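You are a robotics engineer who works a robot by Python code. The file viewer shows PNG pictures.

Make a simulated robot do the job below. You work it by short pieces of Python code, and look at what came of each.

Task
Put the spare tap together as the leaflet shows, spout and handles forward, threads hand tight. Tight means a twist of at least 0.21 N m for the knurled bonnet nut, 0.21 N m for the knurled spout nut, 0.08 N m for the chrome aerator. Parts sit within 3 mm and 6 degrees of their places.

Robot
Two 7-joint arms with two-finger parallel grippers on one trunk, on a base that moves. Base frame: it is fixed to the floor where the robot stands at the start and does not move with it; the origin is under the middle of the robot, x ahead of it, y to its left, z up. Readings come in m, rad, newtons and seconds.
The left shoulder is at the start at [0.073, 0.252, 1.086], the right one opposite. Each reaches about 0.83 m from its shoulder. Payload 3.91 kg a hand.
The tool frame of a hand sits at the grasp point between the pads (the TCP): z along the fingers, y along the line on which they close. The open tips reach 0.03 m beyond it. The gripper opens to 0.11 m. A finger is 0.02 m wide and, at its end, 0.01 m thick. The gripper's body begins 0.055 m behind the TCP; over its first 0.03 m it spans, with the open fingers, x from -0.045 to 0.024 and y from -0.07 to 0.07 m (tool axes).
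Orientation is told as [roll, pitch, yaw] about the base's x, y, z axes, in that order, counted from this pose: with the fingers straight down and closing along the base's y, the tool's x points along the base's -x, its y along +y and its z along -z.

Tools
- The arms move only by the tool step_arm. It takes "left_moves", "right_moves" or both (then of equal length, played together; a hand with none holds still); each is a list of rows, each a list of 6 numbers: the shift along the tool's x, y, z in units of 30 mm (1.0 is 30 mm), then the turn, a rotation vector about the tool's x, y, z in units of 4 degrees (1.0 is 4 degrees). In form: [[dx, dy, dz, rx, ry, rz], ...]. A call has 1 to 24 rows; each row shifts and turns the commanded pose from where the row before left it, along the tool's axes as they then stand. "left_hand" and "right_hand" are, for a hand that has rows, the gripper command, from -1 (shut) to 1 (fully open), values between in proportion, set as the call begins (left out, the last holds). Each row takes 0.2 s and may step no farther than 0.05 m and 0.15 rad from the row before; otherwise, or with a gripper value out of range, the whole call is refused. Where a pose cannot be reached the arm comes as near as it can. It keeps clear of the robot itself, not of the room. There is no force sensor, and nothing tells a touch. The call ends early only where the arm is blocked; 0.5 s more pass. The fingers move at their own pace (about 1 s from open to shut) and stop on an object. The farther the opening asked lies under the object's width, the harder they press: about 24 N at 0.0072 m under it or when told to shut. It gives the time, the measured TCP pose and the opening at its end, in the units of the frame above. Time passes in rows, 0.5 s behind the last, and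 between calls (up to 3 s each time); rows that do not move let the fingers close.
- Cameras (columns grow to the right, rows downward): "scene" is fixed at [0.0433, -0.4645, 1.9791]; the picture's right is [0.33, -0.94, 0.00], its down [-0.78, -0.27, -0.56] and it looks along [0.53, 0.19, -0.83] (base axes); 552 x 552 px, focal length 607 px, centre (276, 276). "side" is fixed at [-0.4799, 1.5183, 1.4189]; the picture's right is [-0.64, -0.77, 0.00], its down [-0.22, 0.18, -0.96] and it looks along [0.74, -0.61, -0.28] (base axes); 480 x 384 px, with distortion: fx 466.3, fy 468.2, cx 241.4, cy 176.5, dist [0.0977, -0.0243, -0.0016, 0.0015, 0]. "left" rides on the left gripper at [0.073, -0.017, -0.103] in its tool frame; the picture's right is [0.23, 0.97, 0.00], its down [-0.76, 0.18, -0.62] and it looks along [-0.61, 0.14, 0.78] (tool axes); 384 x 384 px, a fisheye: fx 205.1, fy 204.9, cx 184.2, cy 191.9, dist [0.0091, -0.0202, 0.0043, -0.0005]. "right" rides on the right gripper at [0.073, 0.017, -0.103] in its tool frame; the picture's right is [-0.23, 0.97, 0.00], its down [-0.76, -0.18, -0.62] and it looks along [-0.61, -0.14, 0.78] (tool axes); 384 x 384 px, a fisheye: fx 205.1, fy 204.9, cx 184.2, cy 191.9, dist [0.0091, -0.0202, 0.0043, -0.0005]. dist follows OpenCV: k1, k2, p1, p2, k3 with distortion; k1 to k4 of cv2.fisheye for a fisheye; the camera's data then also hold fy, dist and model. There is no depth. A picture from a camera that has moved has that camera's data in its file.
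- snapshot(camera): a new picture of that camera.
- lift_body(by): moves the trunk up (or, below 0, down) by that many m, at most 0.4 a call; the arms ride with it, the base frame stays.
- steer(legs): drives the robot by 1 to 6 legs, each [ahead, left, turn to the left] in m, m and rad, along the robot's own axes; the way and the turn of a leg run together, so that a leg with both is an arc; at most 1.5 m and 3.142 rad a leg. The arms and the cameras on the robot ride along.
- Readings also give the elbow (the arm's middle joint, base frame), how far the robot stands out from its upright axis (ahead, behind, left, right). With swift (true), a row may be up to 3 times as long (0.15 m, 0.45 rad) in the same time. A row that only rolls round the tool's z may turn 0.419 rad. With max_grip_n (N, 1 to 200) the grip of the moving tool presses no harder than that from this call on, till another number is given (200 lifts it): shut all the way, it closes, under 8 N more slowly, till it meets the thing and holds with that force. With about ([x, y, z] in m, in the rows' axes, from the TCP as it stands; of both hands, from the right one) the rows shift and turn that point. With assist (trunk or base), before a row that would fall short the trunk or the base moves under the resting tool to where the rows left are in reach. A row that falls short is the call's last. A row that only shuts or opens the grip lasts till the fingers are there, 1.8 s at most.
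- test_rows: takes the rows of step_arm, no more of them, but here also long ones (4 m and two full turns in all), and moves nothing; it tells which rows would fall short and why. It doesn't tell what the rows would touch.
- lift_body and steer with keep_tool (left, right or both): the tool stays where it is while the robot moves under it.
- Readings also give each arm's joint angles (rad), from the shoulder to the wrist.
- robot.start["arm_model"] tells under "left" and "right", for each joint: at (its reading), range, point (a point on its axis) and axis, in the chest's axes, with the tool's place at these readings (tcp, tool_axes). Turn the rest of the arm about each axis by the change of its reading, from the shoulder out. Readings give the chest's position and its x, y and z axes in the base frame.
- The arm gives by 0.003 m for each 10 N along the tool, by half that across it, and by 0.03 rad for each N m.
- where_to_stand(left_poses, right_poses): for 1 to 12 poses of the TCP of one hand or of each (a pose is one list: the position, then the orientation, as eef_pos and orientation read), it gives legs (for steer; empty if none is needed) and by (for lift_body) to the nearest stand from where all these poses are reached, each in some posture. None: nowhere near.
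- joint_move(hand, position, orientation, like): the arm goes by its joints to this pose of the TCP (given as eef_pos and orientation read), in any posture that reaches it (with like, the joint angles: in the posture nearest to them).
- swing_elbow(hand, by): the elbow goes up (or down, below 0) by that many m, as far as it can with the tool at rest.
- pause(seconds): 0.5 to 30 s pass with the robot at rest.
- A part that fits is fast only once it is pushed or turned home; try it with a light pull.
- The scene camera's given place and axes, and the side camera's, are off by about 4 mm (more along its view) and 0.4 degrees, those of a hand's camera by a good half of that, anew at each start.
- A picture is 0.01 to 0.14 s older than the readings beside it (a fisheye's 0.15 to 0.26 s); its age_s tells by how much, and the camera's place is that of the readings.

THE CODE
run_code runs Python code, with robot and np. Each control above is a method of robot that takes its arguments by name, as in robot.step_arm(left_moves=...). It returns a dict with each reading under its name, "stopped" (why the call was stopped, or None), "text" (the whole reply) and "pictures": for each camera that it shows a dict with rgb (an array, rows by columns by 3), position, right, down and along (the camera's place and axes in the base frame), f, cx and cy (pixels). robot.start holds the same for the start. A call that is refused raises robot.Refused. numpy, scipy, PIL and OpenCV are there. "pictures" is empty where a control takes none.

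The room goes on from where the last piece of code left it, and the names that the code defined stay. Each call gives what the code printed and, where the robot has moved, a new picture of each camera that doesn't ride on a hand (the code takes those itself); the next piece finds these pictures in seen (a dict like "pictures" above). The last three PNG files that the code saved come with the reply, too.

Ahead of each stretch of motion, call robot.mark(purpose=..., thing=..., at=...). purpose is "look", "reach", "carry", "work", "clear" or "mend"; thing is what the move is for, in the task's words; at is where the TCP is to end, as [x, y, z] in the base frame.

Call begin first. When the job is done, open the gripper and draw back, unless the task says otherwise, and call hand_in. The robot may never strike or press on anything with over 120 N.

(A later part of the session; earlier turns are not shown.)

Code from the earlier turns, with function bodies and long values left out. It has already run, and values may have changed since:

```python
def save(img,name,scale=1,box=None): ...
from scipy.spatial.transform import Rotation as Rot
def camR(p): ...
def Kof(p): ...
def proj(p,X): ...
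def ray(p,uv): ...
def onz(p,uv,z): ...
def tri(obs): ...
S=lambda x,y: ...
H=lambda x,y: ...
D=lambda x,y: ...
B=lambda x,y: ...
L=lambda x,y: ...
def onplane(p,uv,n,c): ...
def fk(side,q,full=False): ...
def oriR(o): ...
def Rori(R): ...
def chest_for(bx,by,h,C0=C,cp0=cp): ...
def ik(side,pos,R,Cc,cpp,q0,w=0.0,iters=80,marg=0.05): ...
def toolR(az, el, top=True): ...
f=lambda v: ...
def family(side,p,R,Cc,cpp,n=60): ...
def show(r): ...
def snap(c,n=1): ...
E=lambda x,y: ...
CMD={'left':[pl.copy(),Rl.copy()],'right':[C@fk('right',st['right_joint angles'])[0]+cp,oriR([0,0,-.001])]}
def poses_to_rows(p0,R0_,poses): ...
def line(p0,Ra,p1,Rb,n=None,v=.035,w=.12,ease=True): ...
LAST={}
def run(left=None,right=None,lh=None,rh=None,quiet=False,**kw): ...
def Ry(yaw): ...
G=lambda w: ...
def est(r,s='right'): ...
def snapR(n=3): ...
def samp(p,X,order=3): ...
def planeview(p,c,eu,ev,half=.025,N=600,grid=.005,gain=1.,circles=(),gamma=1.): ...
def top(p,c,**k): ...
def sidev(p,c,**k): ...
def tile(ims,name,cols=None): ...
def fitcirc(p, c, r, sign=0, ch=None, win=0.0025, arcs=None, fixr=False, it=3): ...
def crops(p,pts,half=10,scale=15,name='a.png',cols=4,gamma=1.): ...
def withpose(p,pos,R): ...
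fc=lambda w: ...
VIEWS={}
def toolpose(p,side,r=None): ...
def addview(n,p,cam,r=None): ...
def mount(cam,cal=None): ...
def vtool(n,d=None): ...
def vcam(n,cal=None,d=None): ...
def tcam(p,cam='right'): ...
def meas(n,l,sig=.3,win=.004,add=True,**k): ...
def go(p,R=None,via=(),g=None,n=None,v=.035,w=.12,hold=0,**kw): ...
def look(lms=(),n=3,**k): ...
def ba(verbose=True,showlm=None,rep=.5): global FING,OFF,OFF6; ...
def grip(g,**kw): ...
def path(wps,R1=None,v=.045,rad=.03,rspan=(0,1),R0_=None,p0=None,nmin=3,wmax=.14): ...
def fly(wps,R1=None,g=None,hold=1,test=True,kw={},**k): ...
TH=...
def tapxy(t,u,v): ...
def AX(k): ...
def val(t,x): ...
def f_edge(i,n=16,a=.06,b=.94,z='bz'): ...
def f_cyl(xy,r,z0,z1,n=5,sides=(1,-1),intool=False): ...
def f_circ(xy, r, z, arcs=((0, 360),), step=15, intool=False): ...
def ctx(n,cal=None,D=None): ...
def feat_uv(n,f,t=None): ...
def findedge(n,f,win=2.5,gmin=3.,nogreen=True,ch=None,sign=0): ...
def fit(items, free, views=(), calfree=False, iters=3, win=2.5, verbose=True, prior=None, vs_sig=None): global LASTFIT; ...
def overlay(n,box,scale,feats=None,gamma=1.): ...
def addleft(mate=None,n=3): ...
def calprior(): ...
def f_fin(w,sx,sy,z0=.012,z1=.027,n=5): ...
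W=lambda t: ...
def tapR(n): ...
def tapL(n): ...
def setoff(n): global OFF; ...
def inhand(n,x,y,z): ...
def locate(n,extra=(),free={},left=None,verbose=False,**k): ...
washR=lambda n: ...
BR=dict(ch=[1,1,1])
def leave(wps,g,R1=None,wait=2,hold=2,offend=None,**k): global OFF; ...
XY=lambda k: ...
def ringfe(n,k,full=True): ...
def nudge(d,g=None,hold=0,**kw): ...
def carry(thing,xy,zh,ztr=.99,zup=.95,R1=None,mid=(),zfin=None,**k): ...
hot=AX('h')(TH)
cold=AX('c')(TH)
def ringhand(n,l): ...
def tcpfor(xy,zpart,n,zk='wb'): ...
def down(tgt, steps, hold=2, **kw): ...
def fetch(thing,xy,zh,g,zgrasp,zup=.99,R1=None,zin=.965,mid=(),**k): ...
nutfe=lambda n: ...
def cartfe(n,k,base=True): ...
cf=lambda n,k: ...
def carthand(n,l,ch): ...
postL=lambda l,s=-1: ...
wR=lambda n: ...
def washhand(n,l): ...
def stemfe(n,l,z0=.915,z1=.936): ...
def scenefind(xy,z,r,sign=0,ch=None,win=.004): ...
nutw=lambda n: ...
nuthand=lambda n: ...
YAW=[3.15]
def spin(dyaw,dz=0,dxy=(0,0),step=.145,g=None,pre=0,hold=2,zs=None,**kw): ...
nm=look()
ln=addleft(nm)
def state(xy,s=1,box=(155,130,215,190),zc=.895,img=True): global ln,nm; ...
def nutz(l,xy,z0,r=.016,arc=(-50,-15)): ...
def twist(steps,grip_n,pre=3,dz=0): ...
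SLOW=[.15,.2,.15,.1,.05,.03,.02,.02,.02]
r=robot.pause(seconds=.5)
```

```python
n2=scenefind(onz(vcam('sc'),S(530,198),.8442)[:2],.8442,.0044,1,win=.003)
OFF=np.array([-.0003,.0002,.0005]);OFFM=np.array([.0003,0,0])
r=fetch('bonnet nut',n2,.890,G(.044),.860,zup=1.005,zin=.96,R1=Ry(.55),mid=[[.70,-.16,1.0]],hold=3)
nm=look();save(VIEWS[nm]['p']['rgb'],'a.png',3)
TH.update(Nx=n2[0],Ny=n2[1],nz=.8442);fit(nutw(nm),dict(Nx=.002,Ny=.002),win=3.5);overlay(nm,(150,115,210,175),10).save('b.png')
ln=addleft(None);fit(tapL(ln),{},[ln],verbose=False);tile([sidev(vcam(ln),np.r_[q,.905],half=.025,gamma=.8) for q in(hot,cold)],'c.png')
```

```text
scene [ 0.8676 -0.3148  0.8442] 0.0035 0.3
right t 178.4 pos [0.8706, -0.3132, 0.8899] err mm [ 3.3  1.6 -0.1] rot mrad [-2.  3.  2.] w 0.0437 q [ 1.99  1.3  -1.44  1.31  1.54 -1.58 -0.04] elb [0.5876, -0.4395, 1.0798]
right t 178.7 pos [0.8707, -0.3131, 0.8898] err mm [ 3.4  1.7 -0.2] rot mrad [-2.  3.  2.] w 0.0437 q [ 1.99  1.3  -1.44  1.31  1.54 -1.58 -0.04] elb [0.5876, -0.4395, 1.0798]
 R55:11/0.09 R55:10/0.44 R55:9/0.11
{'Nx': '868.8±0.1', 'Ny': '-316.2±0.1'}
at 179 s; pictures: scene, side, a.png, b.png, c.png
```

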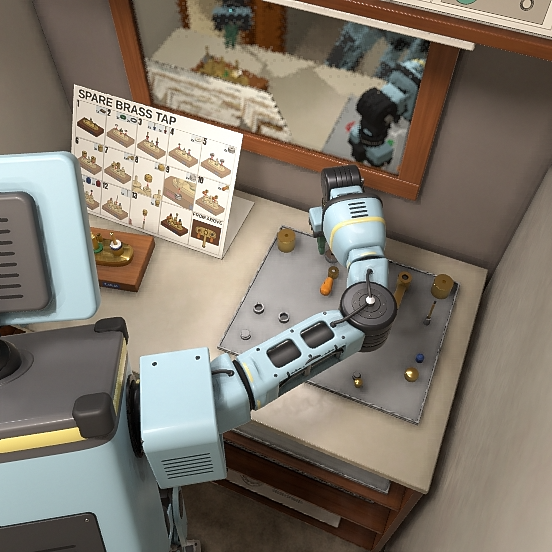

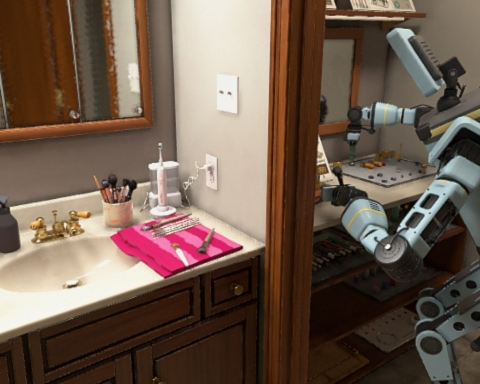

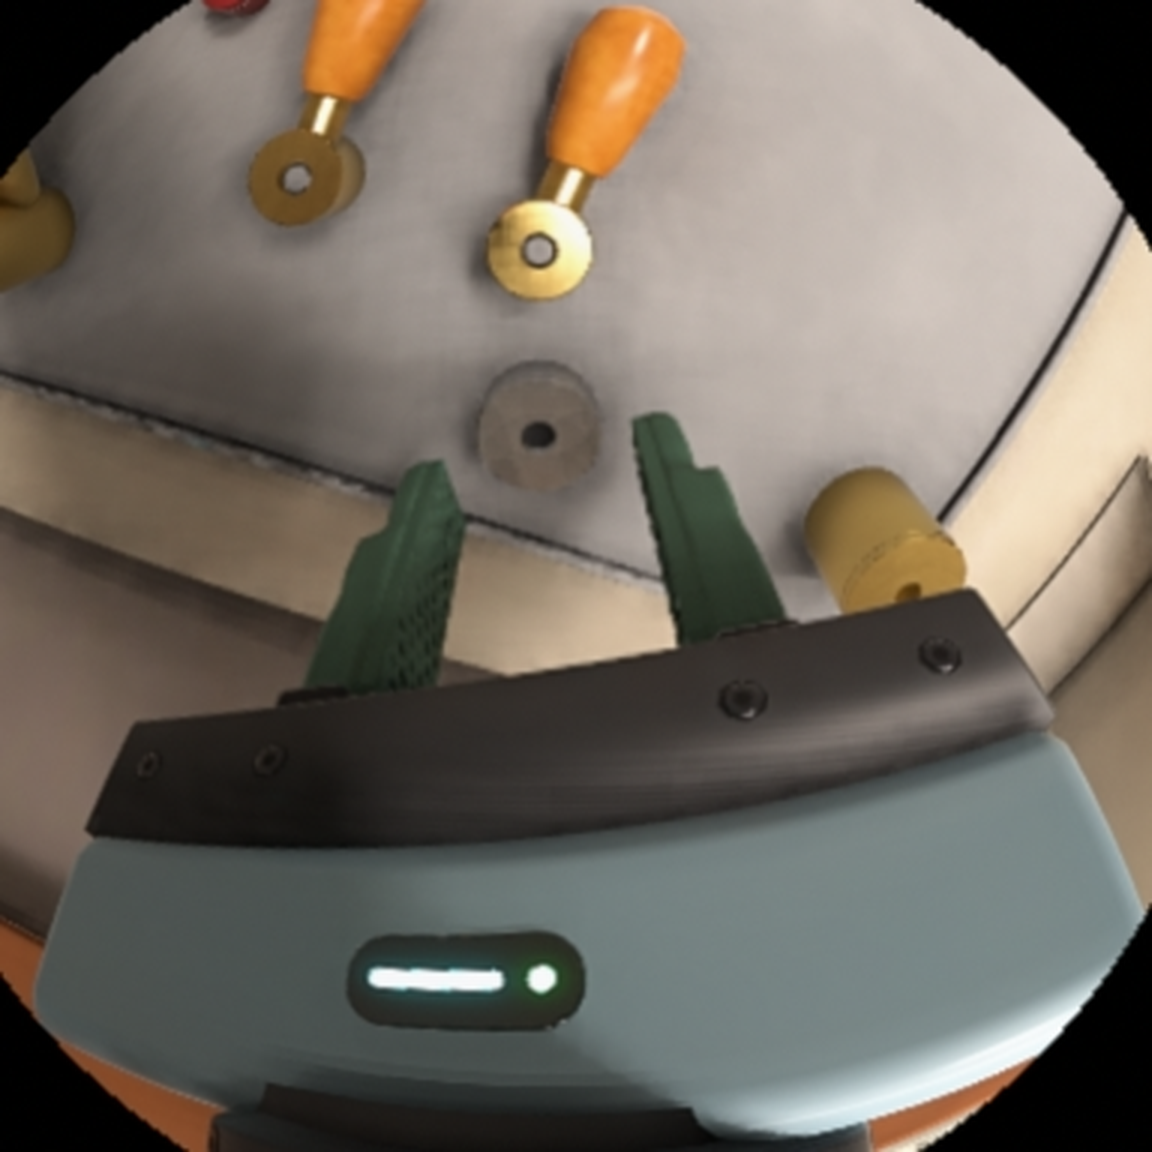

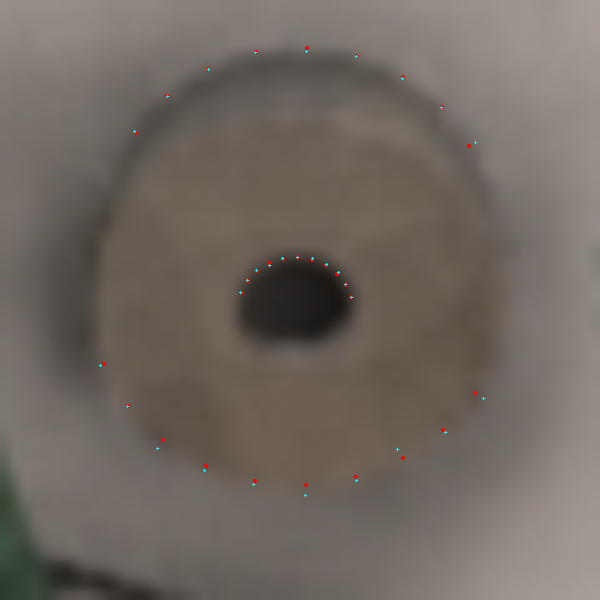

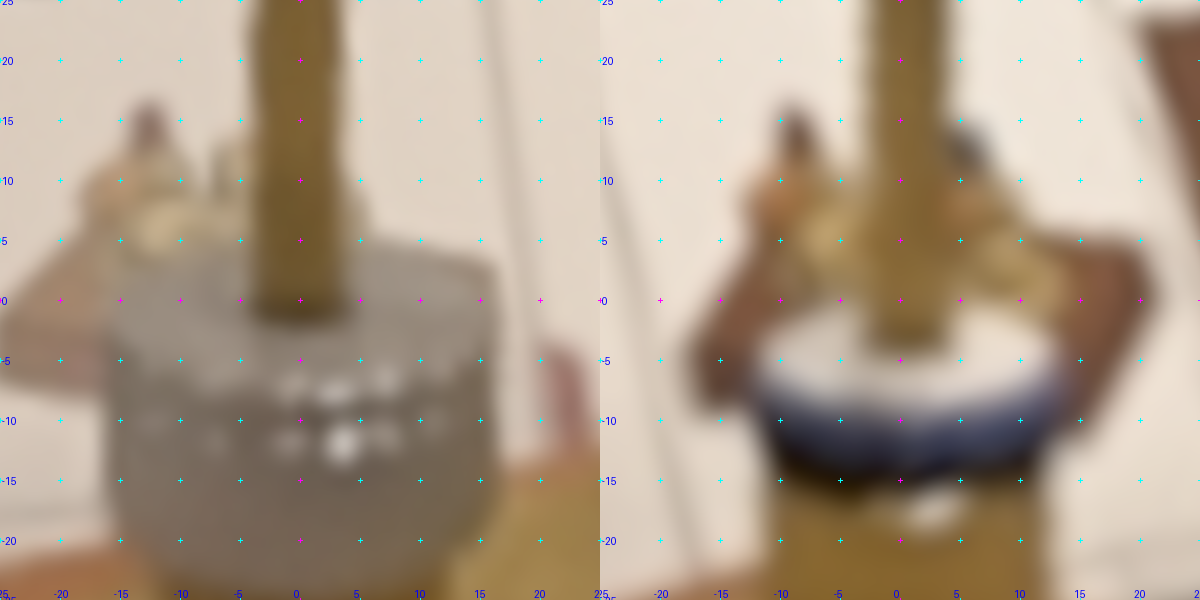

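```python
setoff(nm);print(OFF)
r=go([TH['Nx'],TH['Ny'],.8597],n=3,hold=3)
nm=look();fit(nutw(nm),dict(Nx=.002,Ny=.002),verbose=False);e=vtool(nm)[0]-[TH['Nx'],TH['Ny'],.8597];print(e)
assert np.abs(e).max()<.002
r=nudge(-e*[.6,.6,0],g=-1,hold=3,max_grip_n=16)
assert .029<r['right_width']<.034
OFFT=np.array([-.0003,.0005,.0003])
r=carry('bonnet nut',cold,.963,zup=.95,ztr=1.015,zfin=.92,R1=Ry(3.15),mid=[[.70,-.15,1.0]],hold=3,rspan=(.05,.93),wmax=.148);YAW[0]=3.15
nm=look();ln=addleft(nm);locate(nm,postL(ln,-1),left=ln)
TH.update(wx=0,wy=0,wr=.0162,wi=.0044,wt=.0165,wb=.0327)
fit(nuthand(nm)+[(ln,f_circ(W,'wr','wb',[(-40,40)],intool=True),.3,BR)],dict(wx=.001,wy=.0005,wt=.001,wb=.001))
e=inhand(nm,TH['wx'],TH['wy'],TH['wt'])-np.r_[cold,TH['Sz']];print('nut top-stem mm',np.round(e*1000,1))
tile([overlay(nm,(155,130,215,190),10,[i[1] for i in nuthand(nm)]+[f_circ(AX('c'),.0039,'Sz')]),sidev(vcam(ln),np.r_[cold,.935],half=.025,grid=.005,gamma=.8)],'b.png')
```

```text
[ 0.0036  0.0011 -0.0012]
right t 180.0 pos [0.8684, -0.3166, 0.8624] err mm [3.2 0.6 1.5] rot mrad [-2.  3.  2.] w 0.0437 q [ 1.93  1.3  -1.45  1.31  1.54 -1.51 -0.04] elb [0.5865, -0.4385, 1.0707]
[-0.0008  0.0002  0.0021]
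Traceback (most recent call last):
  File "code78", line 5, in <module>
    assert np.abs(e).max()<.002
           ^^^^^^^^^^^^^^^^^^^^
AssertionError
at 180 s; pictures: scene, side
```

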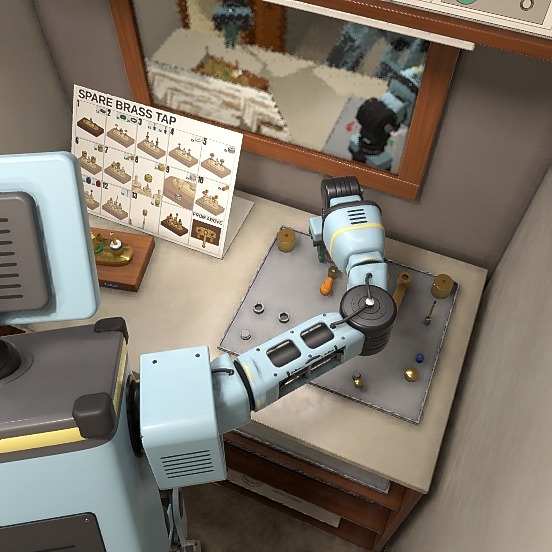

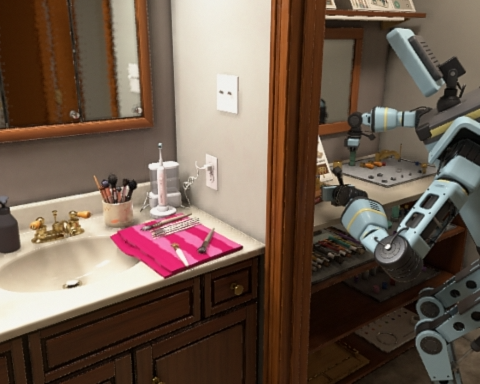

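```python
r=nudge([.0004,-.0001,-.0016],g=-1,hold=3,max_grip_n=16)
assert .029<r['right_width']<.034
OFF=np.array([.003,.001,.0003]);OFFT=np.array([-.0003,.0005,.0003])
r=carry('bonnet nut',cold,.963,zup=.95,ztr=1.015,zfin=.92,R1=Ry(3.15),mid=[[.70,-.15,1.0]],hold=3,rspan=(.05,.93),wmax=.148);YAW[0]=3.15
nm=look();ln=addleft(nm);locate(nm,postL(ln,-1),left=ln)
TH.update(wx=0,wy=0,wr=.0162,wi=.0044,wt=.0165,wb=.0327)
fit(nuthand(nm)+[(ln,f_circ(W,'wr','wb',[(-40,40)],intool=True),.3,BR)],dict(wx=.001,wy=.0005,wt=.001,wb=.001))
e=inhand(nm,TH['wx'],TH['wy'],TH['wt'])-np.r_[cold,TH['Sz']];print('nut top-stem mm',np.round(e*1000,1))
tile([overlay(nm,(155,130,215,190),10,[i[1] for i in nuthand(nm)]+[f_circ(AX('c'),.0039,'Sz')]),sidev(vcam(ln),np.r_[cold,.935],half=.025,grid=.005,gamma=.8)],'b.png')
```

```text
right t 180.9 pos [0.8684, -0.3158, 0.8615] err mm [2.8 1.5 2.2] rot mrad [-2.  3.  2.] w 0.0324 q [ 1.92  1.3  -1.45  1.31  1.54 -1.51 -0.05] elb [0.5855, -0.4403, 1.0701]
right t 185.9 pos [0.6946, 0.1428, 0.9622] err mm [-0.6  2.2 -0.5] rot mrad [-2. -4.  4.] w 0.0324 q [ 2.15  0.42 -1.45  1.48  1.6  -1.71 -1.59] elb [0.6625, -0.1598, 1.1107]
right t 186.4 pos [0.6946, 0.1426, 0.9623] err mm [-0.6  2.  -0.4] rot mrad [ 0. -5.  5.] w 0.0324 q [ 2.15  0.42 -1.45  1.48  1.6  -1.72 -1.59] elb [0.6604, -0.1644, 1.1065]
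R57 tool [0.6946 0.1407 0.9627] ori [    1.3     5.4 -3126.6] d [-0.4 -1.1  0.9 -0.2  0.4  1.3] off [-0.6  0.1  0. ]
 R57:11/0.22 R57:7/0.16 R57:7/0.27 L57:6/0.07
{'wx': '-0.5±0.2', 'wy': '0.1±0.1', 'wt': '16.5±0.3', 'wb': '32.6±0.2'}
nut top-stem mm [-0.7 -0.5  6.1]
at 186 s; pictures: scene, side, b.png
```

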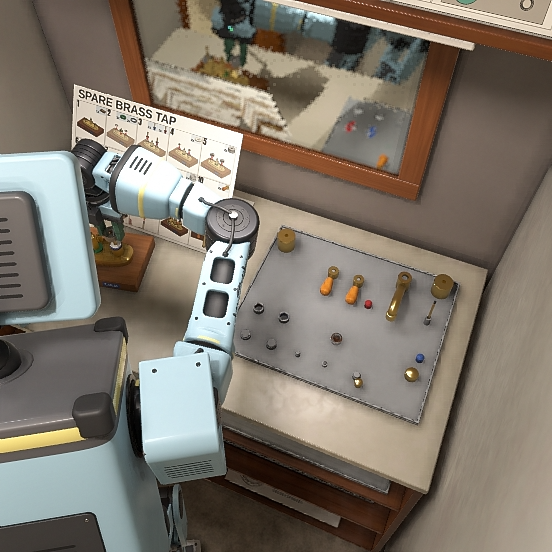

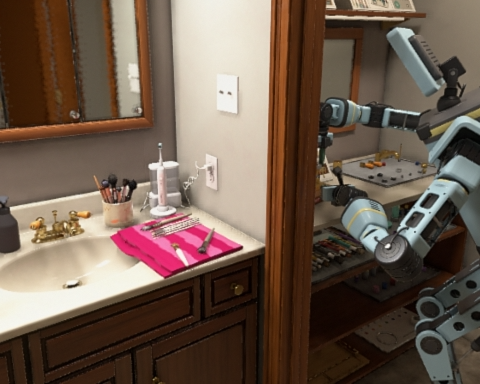

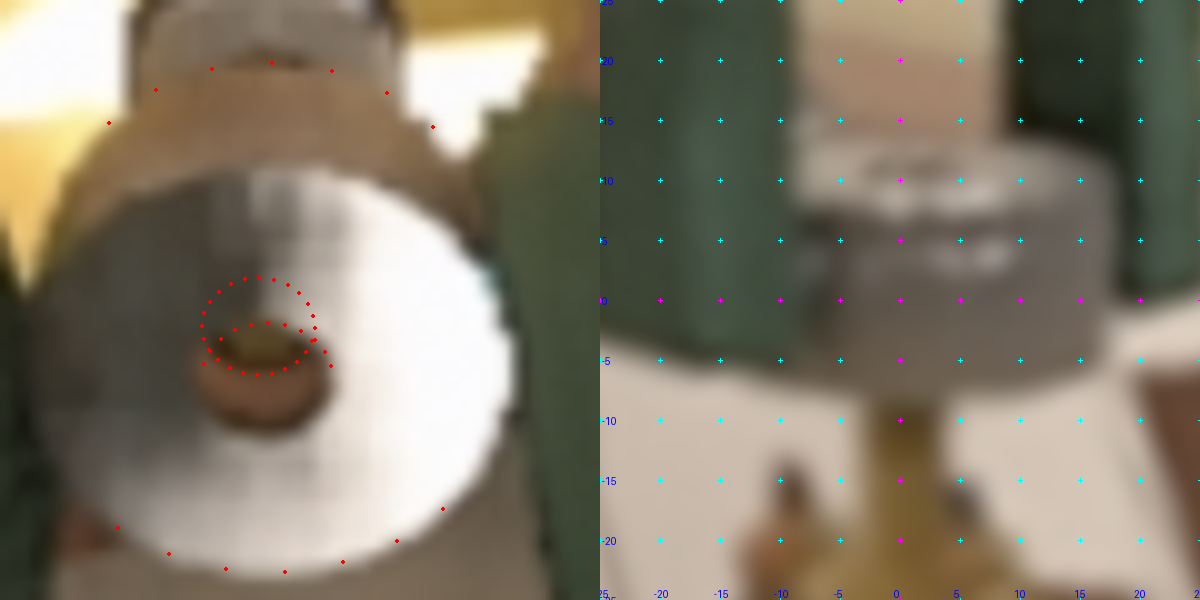

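```python
def spin(dyaw,dz=0,dxy=(0,0),step=.145,g=None,pre=0,hold=2,zs=None,ecc=(0,0),tail=(),**kw):
    p0=CMD['right'][0].copy();Ra=CMD['right'][1];main=abs(dyaw)-sum(tail);n=max(1,int(np.ceil(main/step)));ec=np.r_[ecc,0]
    fr=np.r_[np.arange(1,n+1)/n*main,main+np.cumsum(tail)]/abs(dyaw);ps=[(p0,Ra)]*pre
    for k in fr:
        Rk=Ra@Rot.from_rotvec([0,0,-dyaw*k]).as_matrix();ps.append((p0+Ra@ec-Rk@ec+np.r_[np.array(dxy)*k,dz*(k if zs is None else zs(k))],Rk))
    ps+=ps[-1:]*hold
    for i in range(0,len(ps),24):
        t=robot.test_rows(right_moves=poses_to_rows(*CMD['right'],ps[i:i+24]))['text']
        if 'every row is in reach' not in t: print(t);raise Exception('reach')
        r=run(right=ps[i:i+24],rh=g if i==0 else None,**kw)
        if r['stopped']: break
    YAW[0]+=dyaw
    return r
OFF=OFF+[0,.0002,.0003]
r=down(tcpfor(cold,.9402,nm,'wt'),[.005,.003,.001,-.001,-.003],hold=2)
nm=look();ln=addleft(nm);locate(nm,postL(ln,-1),left=ln)
e=inhand(nm,TH['wx'],TH['wy'],TH['wt'])-np.r_[cold,TH['Sz']];print('nut top-stem mm',np.round(e*1000,1))
o1=overlay(nm,(155,130,215,190),10,[i[1] for i in nuthand(nm)])
assert e[2]<-.002 and np.abs(e[:2]).max()<.001
dz=.8915-(vtool(nm)[0][2]-TH['wb'])
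r=spin(1.22,dz,dxy=-.5*e[:2],zs=lambda s:1-(1-s)**1.8,hold=3,ecc=(TH['wx'],0))
ims=state(cold,-1);print('nut bottom',inhand(nm,TH['wx'],TH['wy'],TH['wb'])-np.r_[cold,0]);tile([o1]+ims,'a.png')
```

```text
right t 187.9 pos [0.6954, 0.1417, 0.955] err mm [-0.5  0.8  1.7] rot mrad [-2. -5.  5.] w 0.0324 q [ 2.13  0.42 -1.45  1.48  1.58 -1.7  -1.59] elb [0.664, -0.1659, 1.1024]
R58 tool [0.6955 0.141  0.9544] ori [    1.8     5.3 -3126.4] d [-0.3 -0.8  0.4 -0.1  0.2  1.7] off [-0.4  0.1  1. ]
nut top-stem mm [ 0.2 -0.2 -2.3]
right t 190.6 pos [0.6957, 0.1418, 0.9252] err mm [0.2 0.3 2.2] rot mrad [ 6. -3.  6.] w 0.0315 q [ 2.07  0.42 -1.46  1.5   1.53 -1.66 -2.81] elb [0.6656, -0.168, 1.0842]
R59 tool [0.6949 0.1418 0.9254] ori [    1.7     7.4 -1905.4] d [-0.5 -0.8  0.7  0.1  0.2  1.3] off [-0.6  0.3  2.4]
yaw 4.37 lag mrad vision 7.7 reading 6.2 left d [-0.1 -0.1 -0.1 -0.  -0.1  0.4]
nut bottom [0.0001 0.0004 0.8929]
at 191 s; pictures: scene, side, a.png
```

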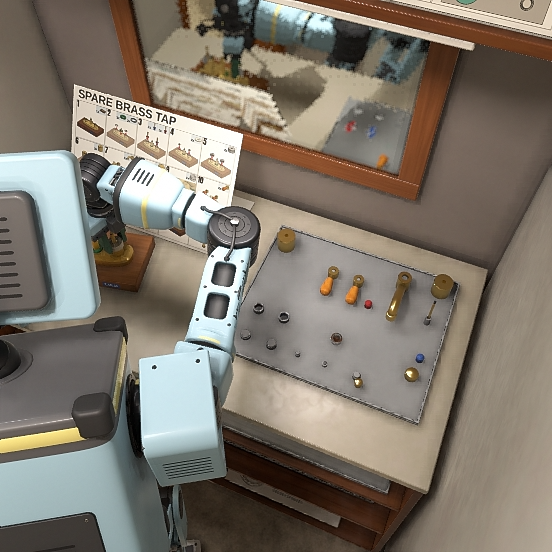

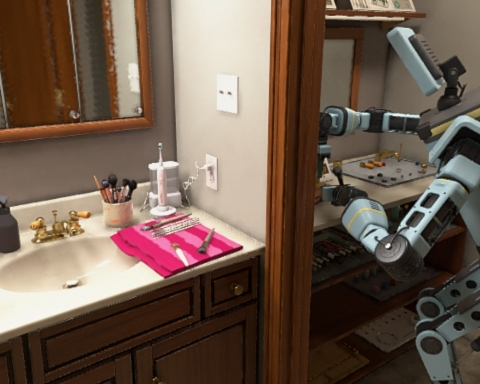

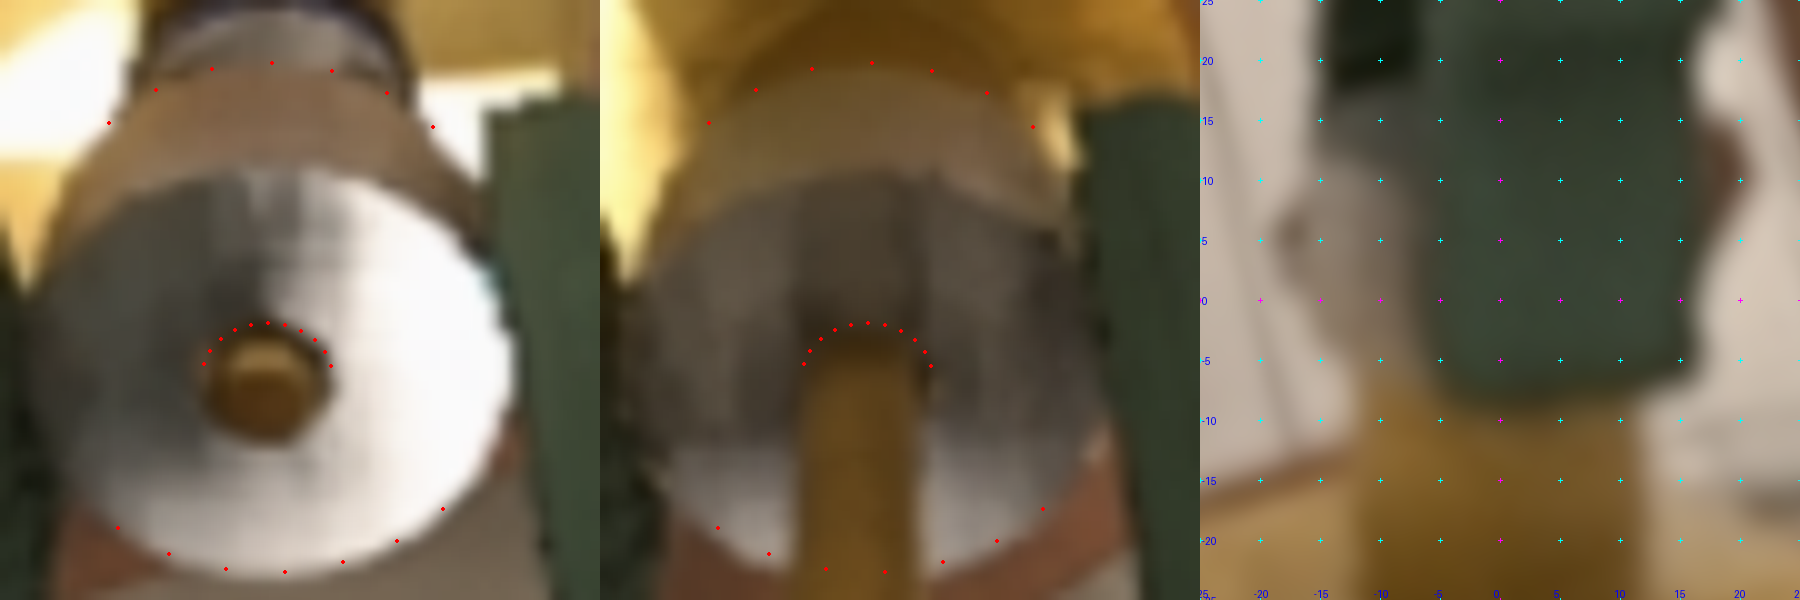

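```python
robot.mark(purpose='work',thing='bonnet nut',at=[float(cold[0]),float(cold[1]),.921])
TAIL=[.15,.1,.05,.03,.02,.02,.02];t0=LAST['t']
r=spin(-5.7,-.0012,step=.38,hold=0,ecc=(-.0004,0),tail=TAIL,zs=lambda s:s if s<.75 else .75-(s-.75)*3);print('took',r['t']-t0)
tile(state(cold,-1),'a.png');print('age',VIEWS[nm]['p']['age_s'],nutz(ln,cold,.892,arc=(-60,-25)))
```

```text
right t 195.2 pos [0.6957, 0.1424, 0.9233] err mm [0.4 0.9 0.3] rot mrad [-0.  2.  7.] w 0.0315 q [ 2.04  0.42 -1.4   1.49  1.5  -1.71  2.89] elb [0.6649, -0.1618, 1.0743]
took 4.599999999999994
R60 tool [0.6946 0.1419 0.924 ] ori [   -1.9     1.  -1320.1] d [-0.7 -0.3  1.   0.2  0.2  2.7] off [-0.7  0.4  1. ]
yaw -1.33 lag mrad vision 9.9 reading 7.0 left d [-0.2  0.2  0.2 -0.5  0.1  0.6]
age 0.222 0.8921921995763891
at 195 s; pictures: scene, side, a.png
```

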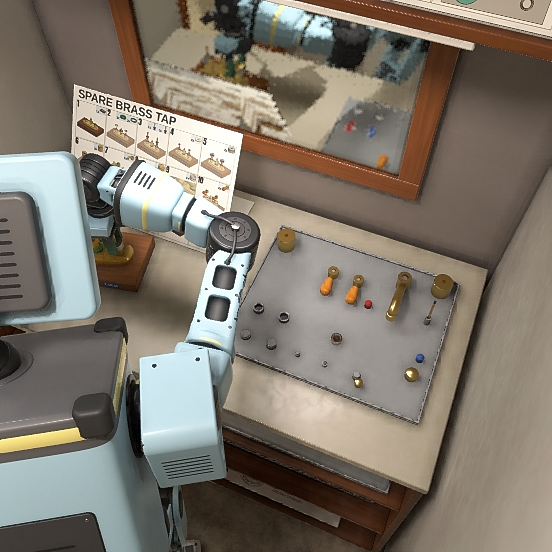

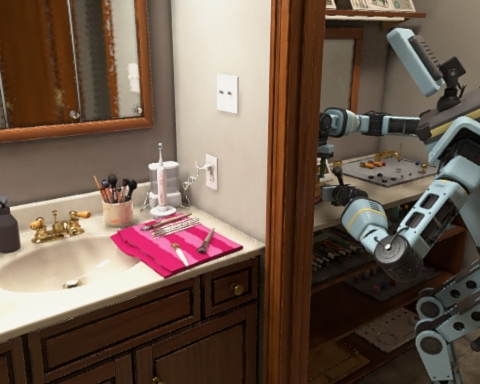

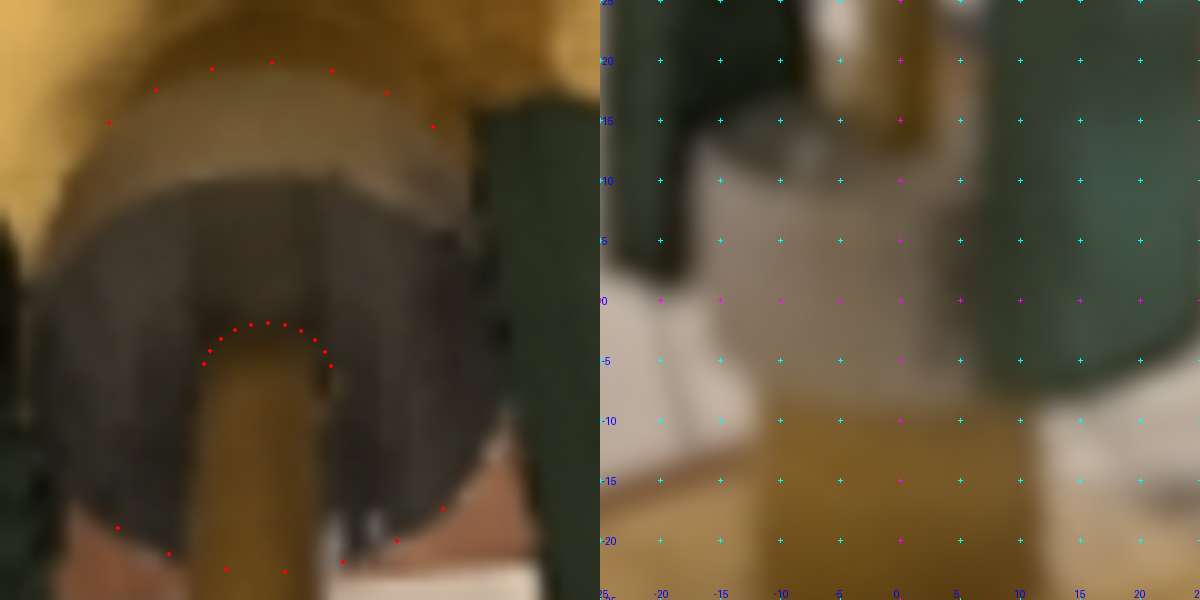

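```python
r=spin(5.7,0,step=.41,g=G(.040),pre=2,hold=0,dxy=cold-(vtool(nm)[0][:2]))
r=spin(-5.7,-.0014,step=.38,g=-1,pre=3,hold=0,max_grip_n=12)
r=spin(5.7,0,step=.41,g=G(.040),pre=2,hold=0)
r=spin(-5.7,-.0014,step=.38,g=-1,pre=3,hold=0,tail=TAIL[1:],max_grip_n=12)
tile(state(cold,-1),'a.png');print('age',VIEWS[nm]['p']['age_s'],nutz(ln,cold,.8895,arc=(-45,0)))
```

```text
right t 199.1 pos [0.6946, 0.1414, 0.9243] err mm [-1.   0.8  1.3] rot mrad [-3.  0. 11.] w 0.0398 q [ 2.08  0.42 -1.46  1.5   1.54 -1.68 -2.81] elb [0.666, -0.1624, 1.0808]
right t 203.5 pos [0.6949, 0.1422, 0.9222] err mm [-0.7  1.6  0.6] rot mrad [3. 1. 9.] w 0.0318 q [ 2.    0.42 -1.38  1.49  1.47 -1.72  2.88] elb [0.6629, -0.1642, 1.0686]
right t 207.4 pos [0.6962, 0.1418, 0.922] err mm [0.6 1.2 0.4] rot mrad [-3. -1. 11.] w 0.0398 q [ 2.08  0.42 -1.47  1.49  1.54 -1.66 -2.82] elb [0.6629, -0.1633, 1.0875]
right t 213.1 pos [0.6946, 0.1411, 0.9194] err mm [-1.   0.5 -0.8] rot mrad [ 3.  4. 11.] w 0.0324 q [ 2.03  0.42 -1.39  1.5   1.49 -1.71  2.88] elb [0.6649, -0.1671, 1.071]
R61 tool [0.6945 0.1408 0.9202] ori [   -2.8     4.9 -1317.8] d [-0.2 -0.6  0.8 -0.2  0.2  1.1] off [-1.   0.2  0. ]
yaw -1.33 lag mrad vision 12.2 reading 11.0 left d [-0.3  0.1  0.1 -0.3  0.   0.5]
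age 0.217 0.889176954827959
at 213 s; pictures: scene, side, a.png
```

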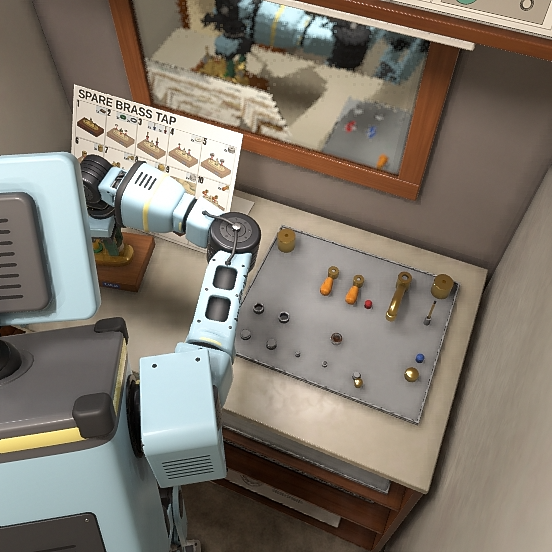

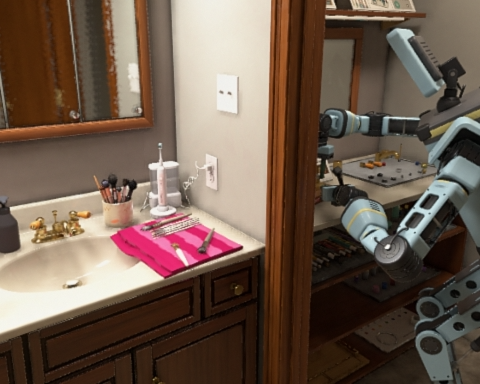

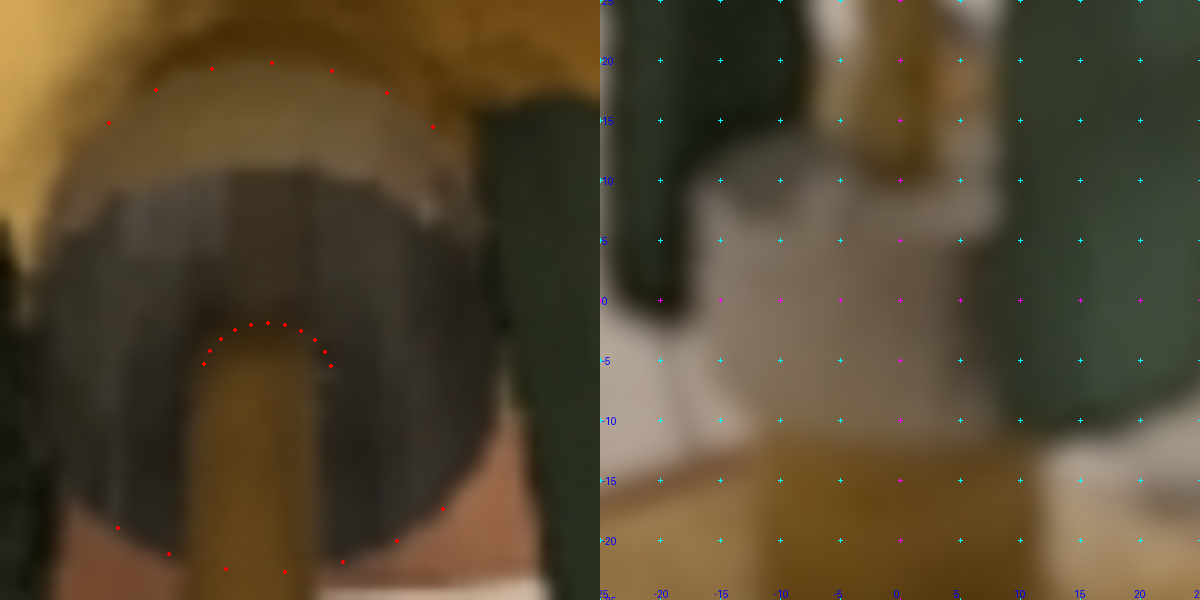

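```python
r=spin(2.2,0,step=.41,g=G(.040),pre=2,hold=0);t0=r['t']
r=spin(-2.2,0,step=.3,g=-1,pre=3,hold=0,tail=TAIL,max_grip_n=20);print(r['t']-t0)
tile(state(cold,-1),'a.png');print('age',VIEWS[nm]['p']['age_s'],nutz(ln,cold,.889,arc=(-45,0)))
```

```text
right t 215.3 pos [0.6953, 0.1401, 0.9205] err mm [-0.3 -0.5  0.3] rot mrad [ 5. -4.  8.] w 0.04 q [ 2.05  0.42 -1.43  1.5   1.51 -1.68  0.69] elb [0.6634, -0.1674, 1.0776]
right t 219.4 pos [0.6954, 0.1409, 0.9196] err mm [-0.2  0.3 -0.6] rot mrad [ 2. -1. 15.] w 0.0319 q [ 2.02  0.42 -1.4   1.5   1.49 -1.71  2.88] elb [0.6623, -0.1666, 1.0706]
4.099999999999994
R62 tool [0.6949 0.1398 0.9199] ori [    1.1     1.4 -1312.5] d [-0.8 -0.9  1.  -0.3  0.4  1.3] off [-0.7 -0.8 -0.3]
yaw -1.33 lag mrad vision 17.5 reading 15.0 left d [-0.4  0.   0.5 -0.9 -0.1  0.4]
age 0.209 0.8889908919676284
at 219 s; pictures: scene, side, a.png
```

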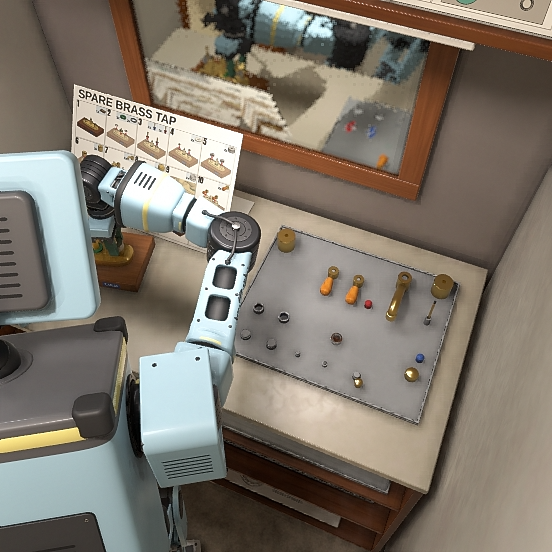

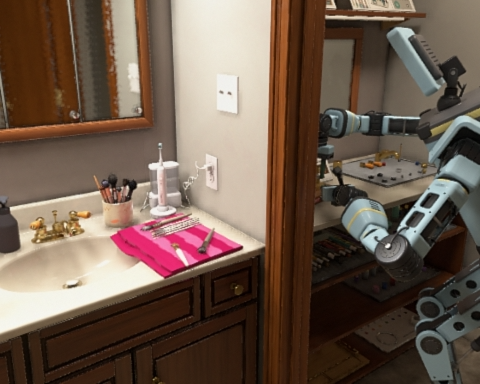

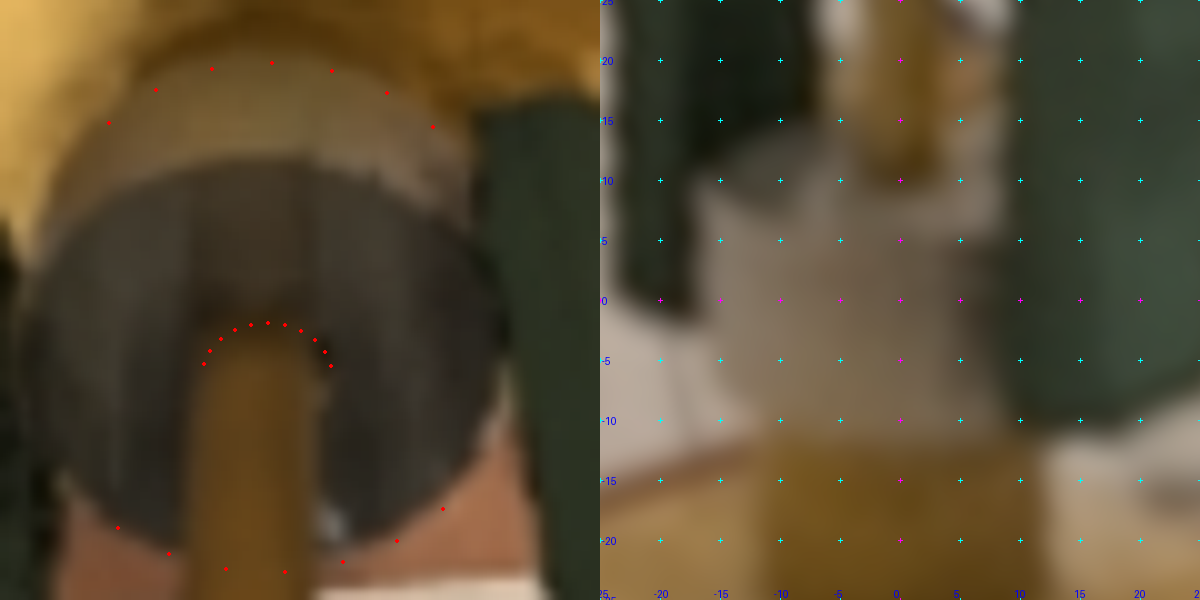

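```python
r=spin(1.0,0,step=.41,g=G(.040),pre=2,hold=0,dxy=.5*(cold-vtool(nm)[0][:2]));t0=r['t']
r=spin(-1.0,0,step=.25,g=-1,pre=3,hold=0,tail=TAIL,max_grip_n=200);print(r['t']-t0)
tile(state(cold,-1),'a.png');print('age',VIEWS[nm]['p']['age_s'],nutz(ln,cold,.889,arc=(-45,0)))
```

```text
right t 221.1 pos [0.6967, 0.142, 0.9211] err mm [1.1 0.8 0.9] rot mrad [-2. -2.  7.] w 0.0403 q [ 2.03  0.42 -1.4   1.49  1.49 -1.7   1.89] elb [0.662, -0.1596, 1.0722]
right t 224.2 pos [0.694, 0.1414, 0.9208] err mm [-1.6  0.2  0.6] rot mrad [ 0. -2. 13.] w 0.0324 q [ 2.02  0.42 -1.39  1.5   1.48 -1.71  2.88] elb [0.6641, -0.162, 1.0692]
3.0999999999999943
R63 tool [0.6947 0.141  0.9202] ori [    1.1     1.3 -1315.9] d [-0.1 -0.5  0.3 -0.1  0.3  1.9] off [-0.9 -0.2 -0.1]
yaw -1.33 lag mrad vision 14.1 reading 13.0 left d [-0.1  0.1 -0.1 -0.  -0.1  0.4]
age 0.206 0.8886373079672537
at 224 s; pictures: scene, side, a.png
```

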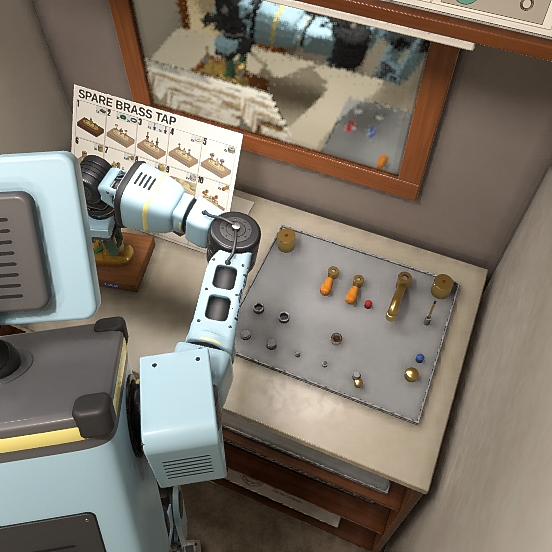

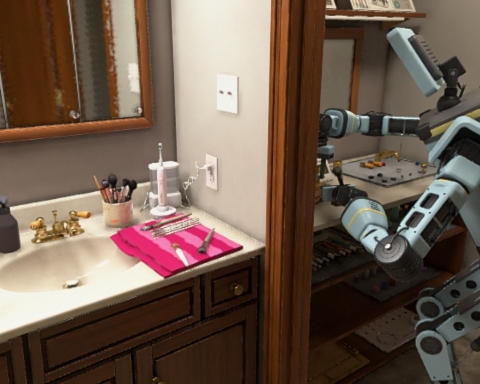

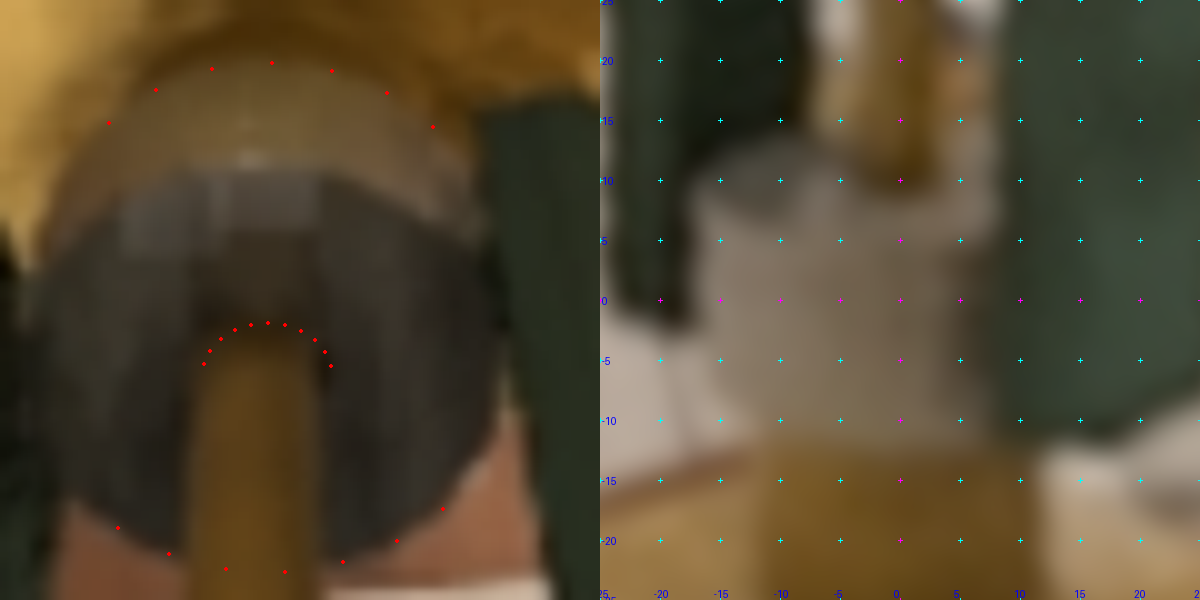

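```python
OFF=np.array([-.0006,.0001,.0003]);OFFT=OFF.copy()
robot.mark(purpose='work',thing='bonnet nut',at=[float(hot[0]),float(hot[1]),.9205])
r=leave([[cold[0],cold[1],.985],[hot[0],hot[1],.985],[hot[0],hot[1],.9205]],G(.043),R1=Ry(1.3),offend=OFFT,rad=.025,hold=2,wmax=.148);YAW[0]=1.3
nm=look();tp,tR=locate(nm);e=tp-np.r_[hot,.9205];print(e);assert np.abs(e).max()<.0025
CMDfix=-e*[.7,.7,0]
r=nudge(CMDfix,g=-1,hold=2,max_grip_n=200);t0=r['t']
r=spin(-1.12,0,step=.25,hold=0,tail=TAIL);print(r['t']-t0)
tile(state(hot,1),'a.png');print('age',VIEWS[nm]['p']['age_s'],nutz(ln,hot,.8887,arc=(-20,30)))
```

```text
right t 229.3 pos [0.6797, 0.2425, 0.9195] err mm [-0.3  0.3 -0.7] rot mrad [-3. -3.  9.] w 0.0432 q [ 2.08  0.09 -1.45  1.11  1.49 -1.67  0.2 ] elb [0.6311, -0.0589, 1.0858]
right t 229.6 pos [0.6797, 0.2425, 0.9195] err mm [-0.3  0.3 -0.7] rot mrad [-3. -3.  7.] w 0.0432 q [ 2.08  0.09 -1.45  1.11  1.49 -1.67  0.2 ] elb [0.6311, -0.0589, 1.0858]
R64 tool [0.6785 0.243  0.9208] ori [  -3.1    2.3 1308.4] d [-1.  -0.   1.2 -0.3 -0.3  1.5] off [-1.5  0.8  0.6]
[-0.0009  0.0007  0.0003]
right t 230.8 pos [0.6802, 0.2423, 0.9213] err mm [-0.4  0.6  1.1] rot mrad [-2. -3.  4.] w 0.0315 q [ 2.08  0.09 -1.45  1.1   1.49 -1.67  0.2 ] elb [0.6311, -0.0589, 1.0858]
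right t 233.1 pos [0.68, 0.242, 0.9214] err mm [-0.6  0.3  1.2] rot mrad [-2. -1. 23.] w 0.0316 q [ 2.08  0.09 -1.44  1.11  1.48 -1.68  1.3 ] elb [0.6275, -0.0637, 1.0804]
2.299999999999983
R65 tool [0.6806 0.2425 0.9209] ori [ -2.4  -0.4 206.9] d [ 0.8  0.3 -0.4 -0.1 -0.3  3.5] off [-0.1  0.8  0.7]
yaw 0.18 lag mrad vision 26.9 reading 23.0 left d [-0.3  0.2 -0.   0.8  0.1 -0.3]
age 0.204 0.8887112438504764
at 233 s; pictures: scene, side, a.png
```

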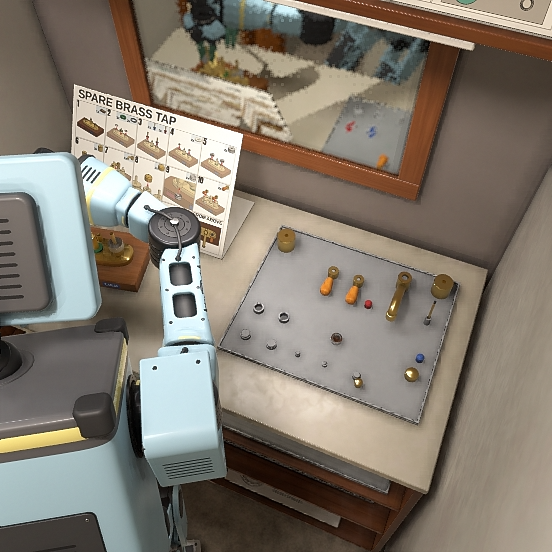

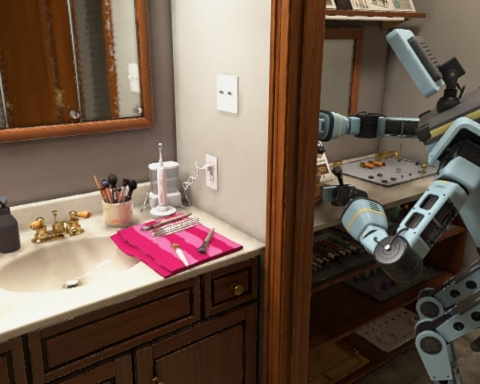

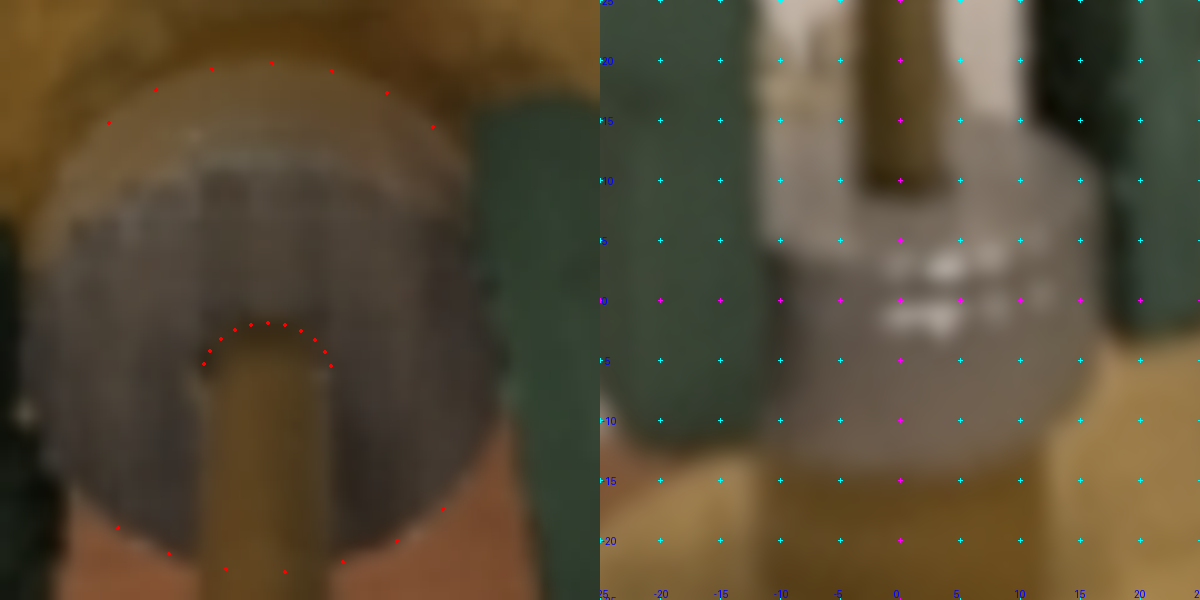

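```python
TH.update(Ux=.867,Uy=-.2015,Vx=.861,Vy=-.571,ur=.02,uz=.869,uh=.0046)
BRS=dict(ch=[.5,0,-1])
print(tri([(vcam('sc'),S(320,113)),(vcam('R1'),(321/2.5,543/2.5)),(vcam('R55'),(908/3,592/3))]),tri([(vcam('sc'),S(1029,322)),(vcam('R1'),(22/2.5,459/2.5))]))
def slv(n,k,far=True): return [(n,f_circ(XY(k),'ur','mz',[(-60,60)]),.3,BRS),(n,f_cyl(XY(k),'ur',.835,.862),.3,BRS)]+([(n,f_circ(XY(k),'ur','uz',[(120,240)]),.3,BRS)] if far else [])
fit(slv('sc','U')+slv('R1','U')+slv('R55','U',False)+slv('sc','V'),dict(Ux=.003,Uy=.003,Vx=.003,Vy=.003,ur=.002,uz=.004),win=3.5)
tile([overlay('sc',(265,215,315,265),10),overlay('R1',(105,187,155,237),10),overlay('R55',(265,150,325,210),8),overlay('sc',(415,260,465,310),10)],'a.png')
```

```text
(array([ 0.8682, -0.2005,  0.8647]), array([ 0.1,  0.6,  0.1, -0.1,  0. ,  0.3])) (array([ 0.8646, -0.5703,  0.8588]), array([-0. ,  0.8,  0.1,  1. ]))
 sc:9/0.19 sc:10/0.34 sc:9/0.42 R1:9/0.15 R1:10/0.23 R1:9/0.16 R55:9/0.58 R55:8/0.32 sc:9/0.15 sc:10/0.36 sc:9/0.20
{'Ux': '867.4±0.1', 'Uy': '-202.0±0.2', 'Vx': '860.5±0.3', 'Vy': '-569.1±0.2', 'ur': '20.4±0.1', 'uz': '866.4±0.4'}
at 233 s; pictures: a.png
```

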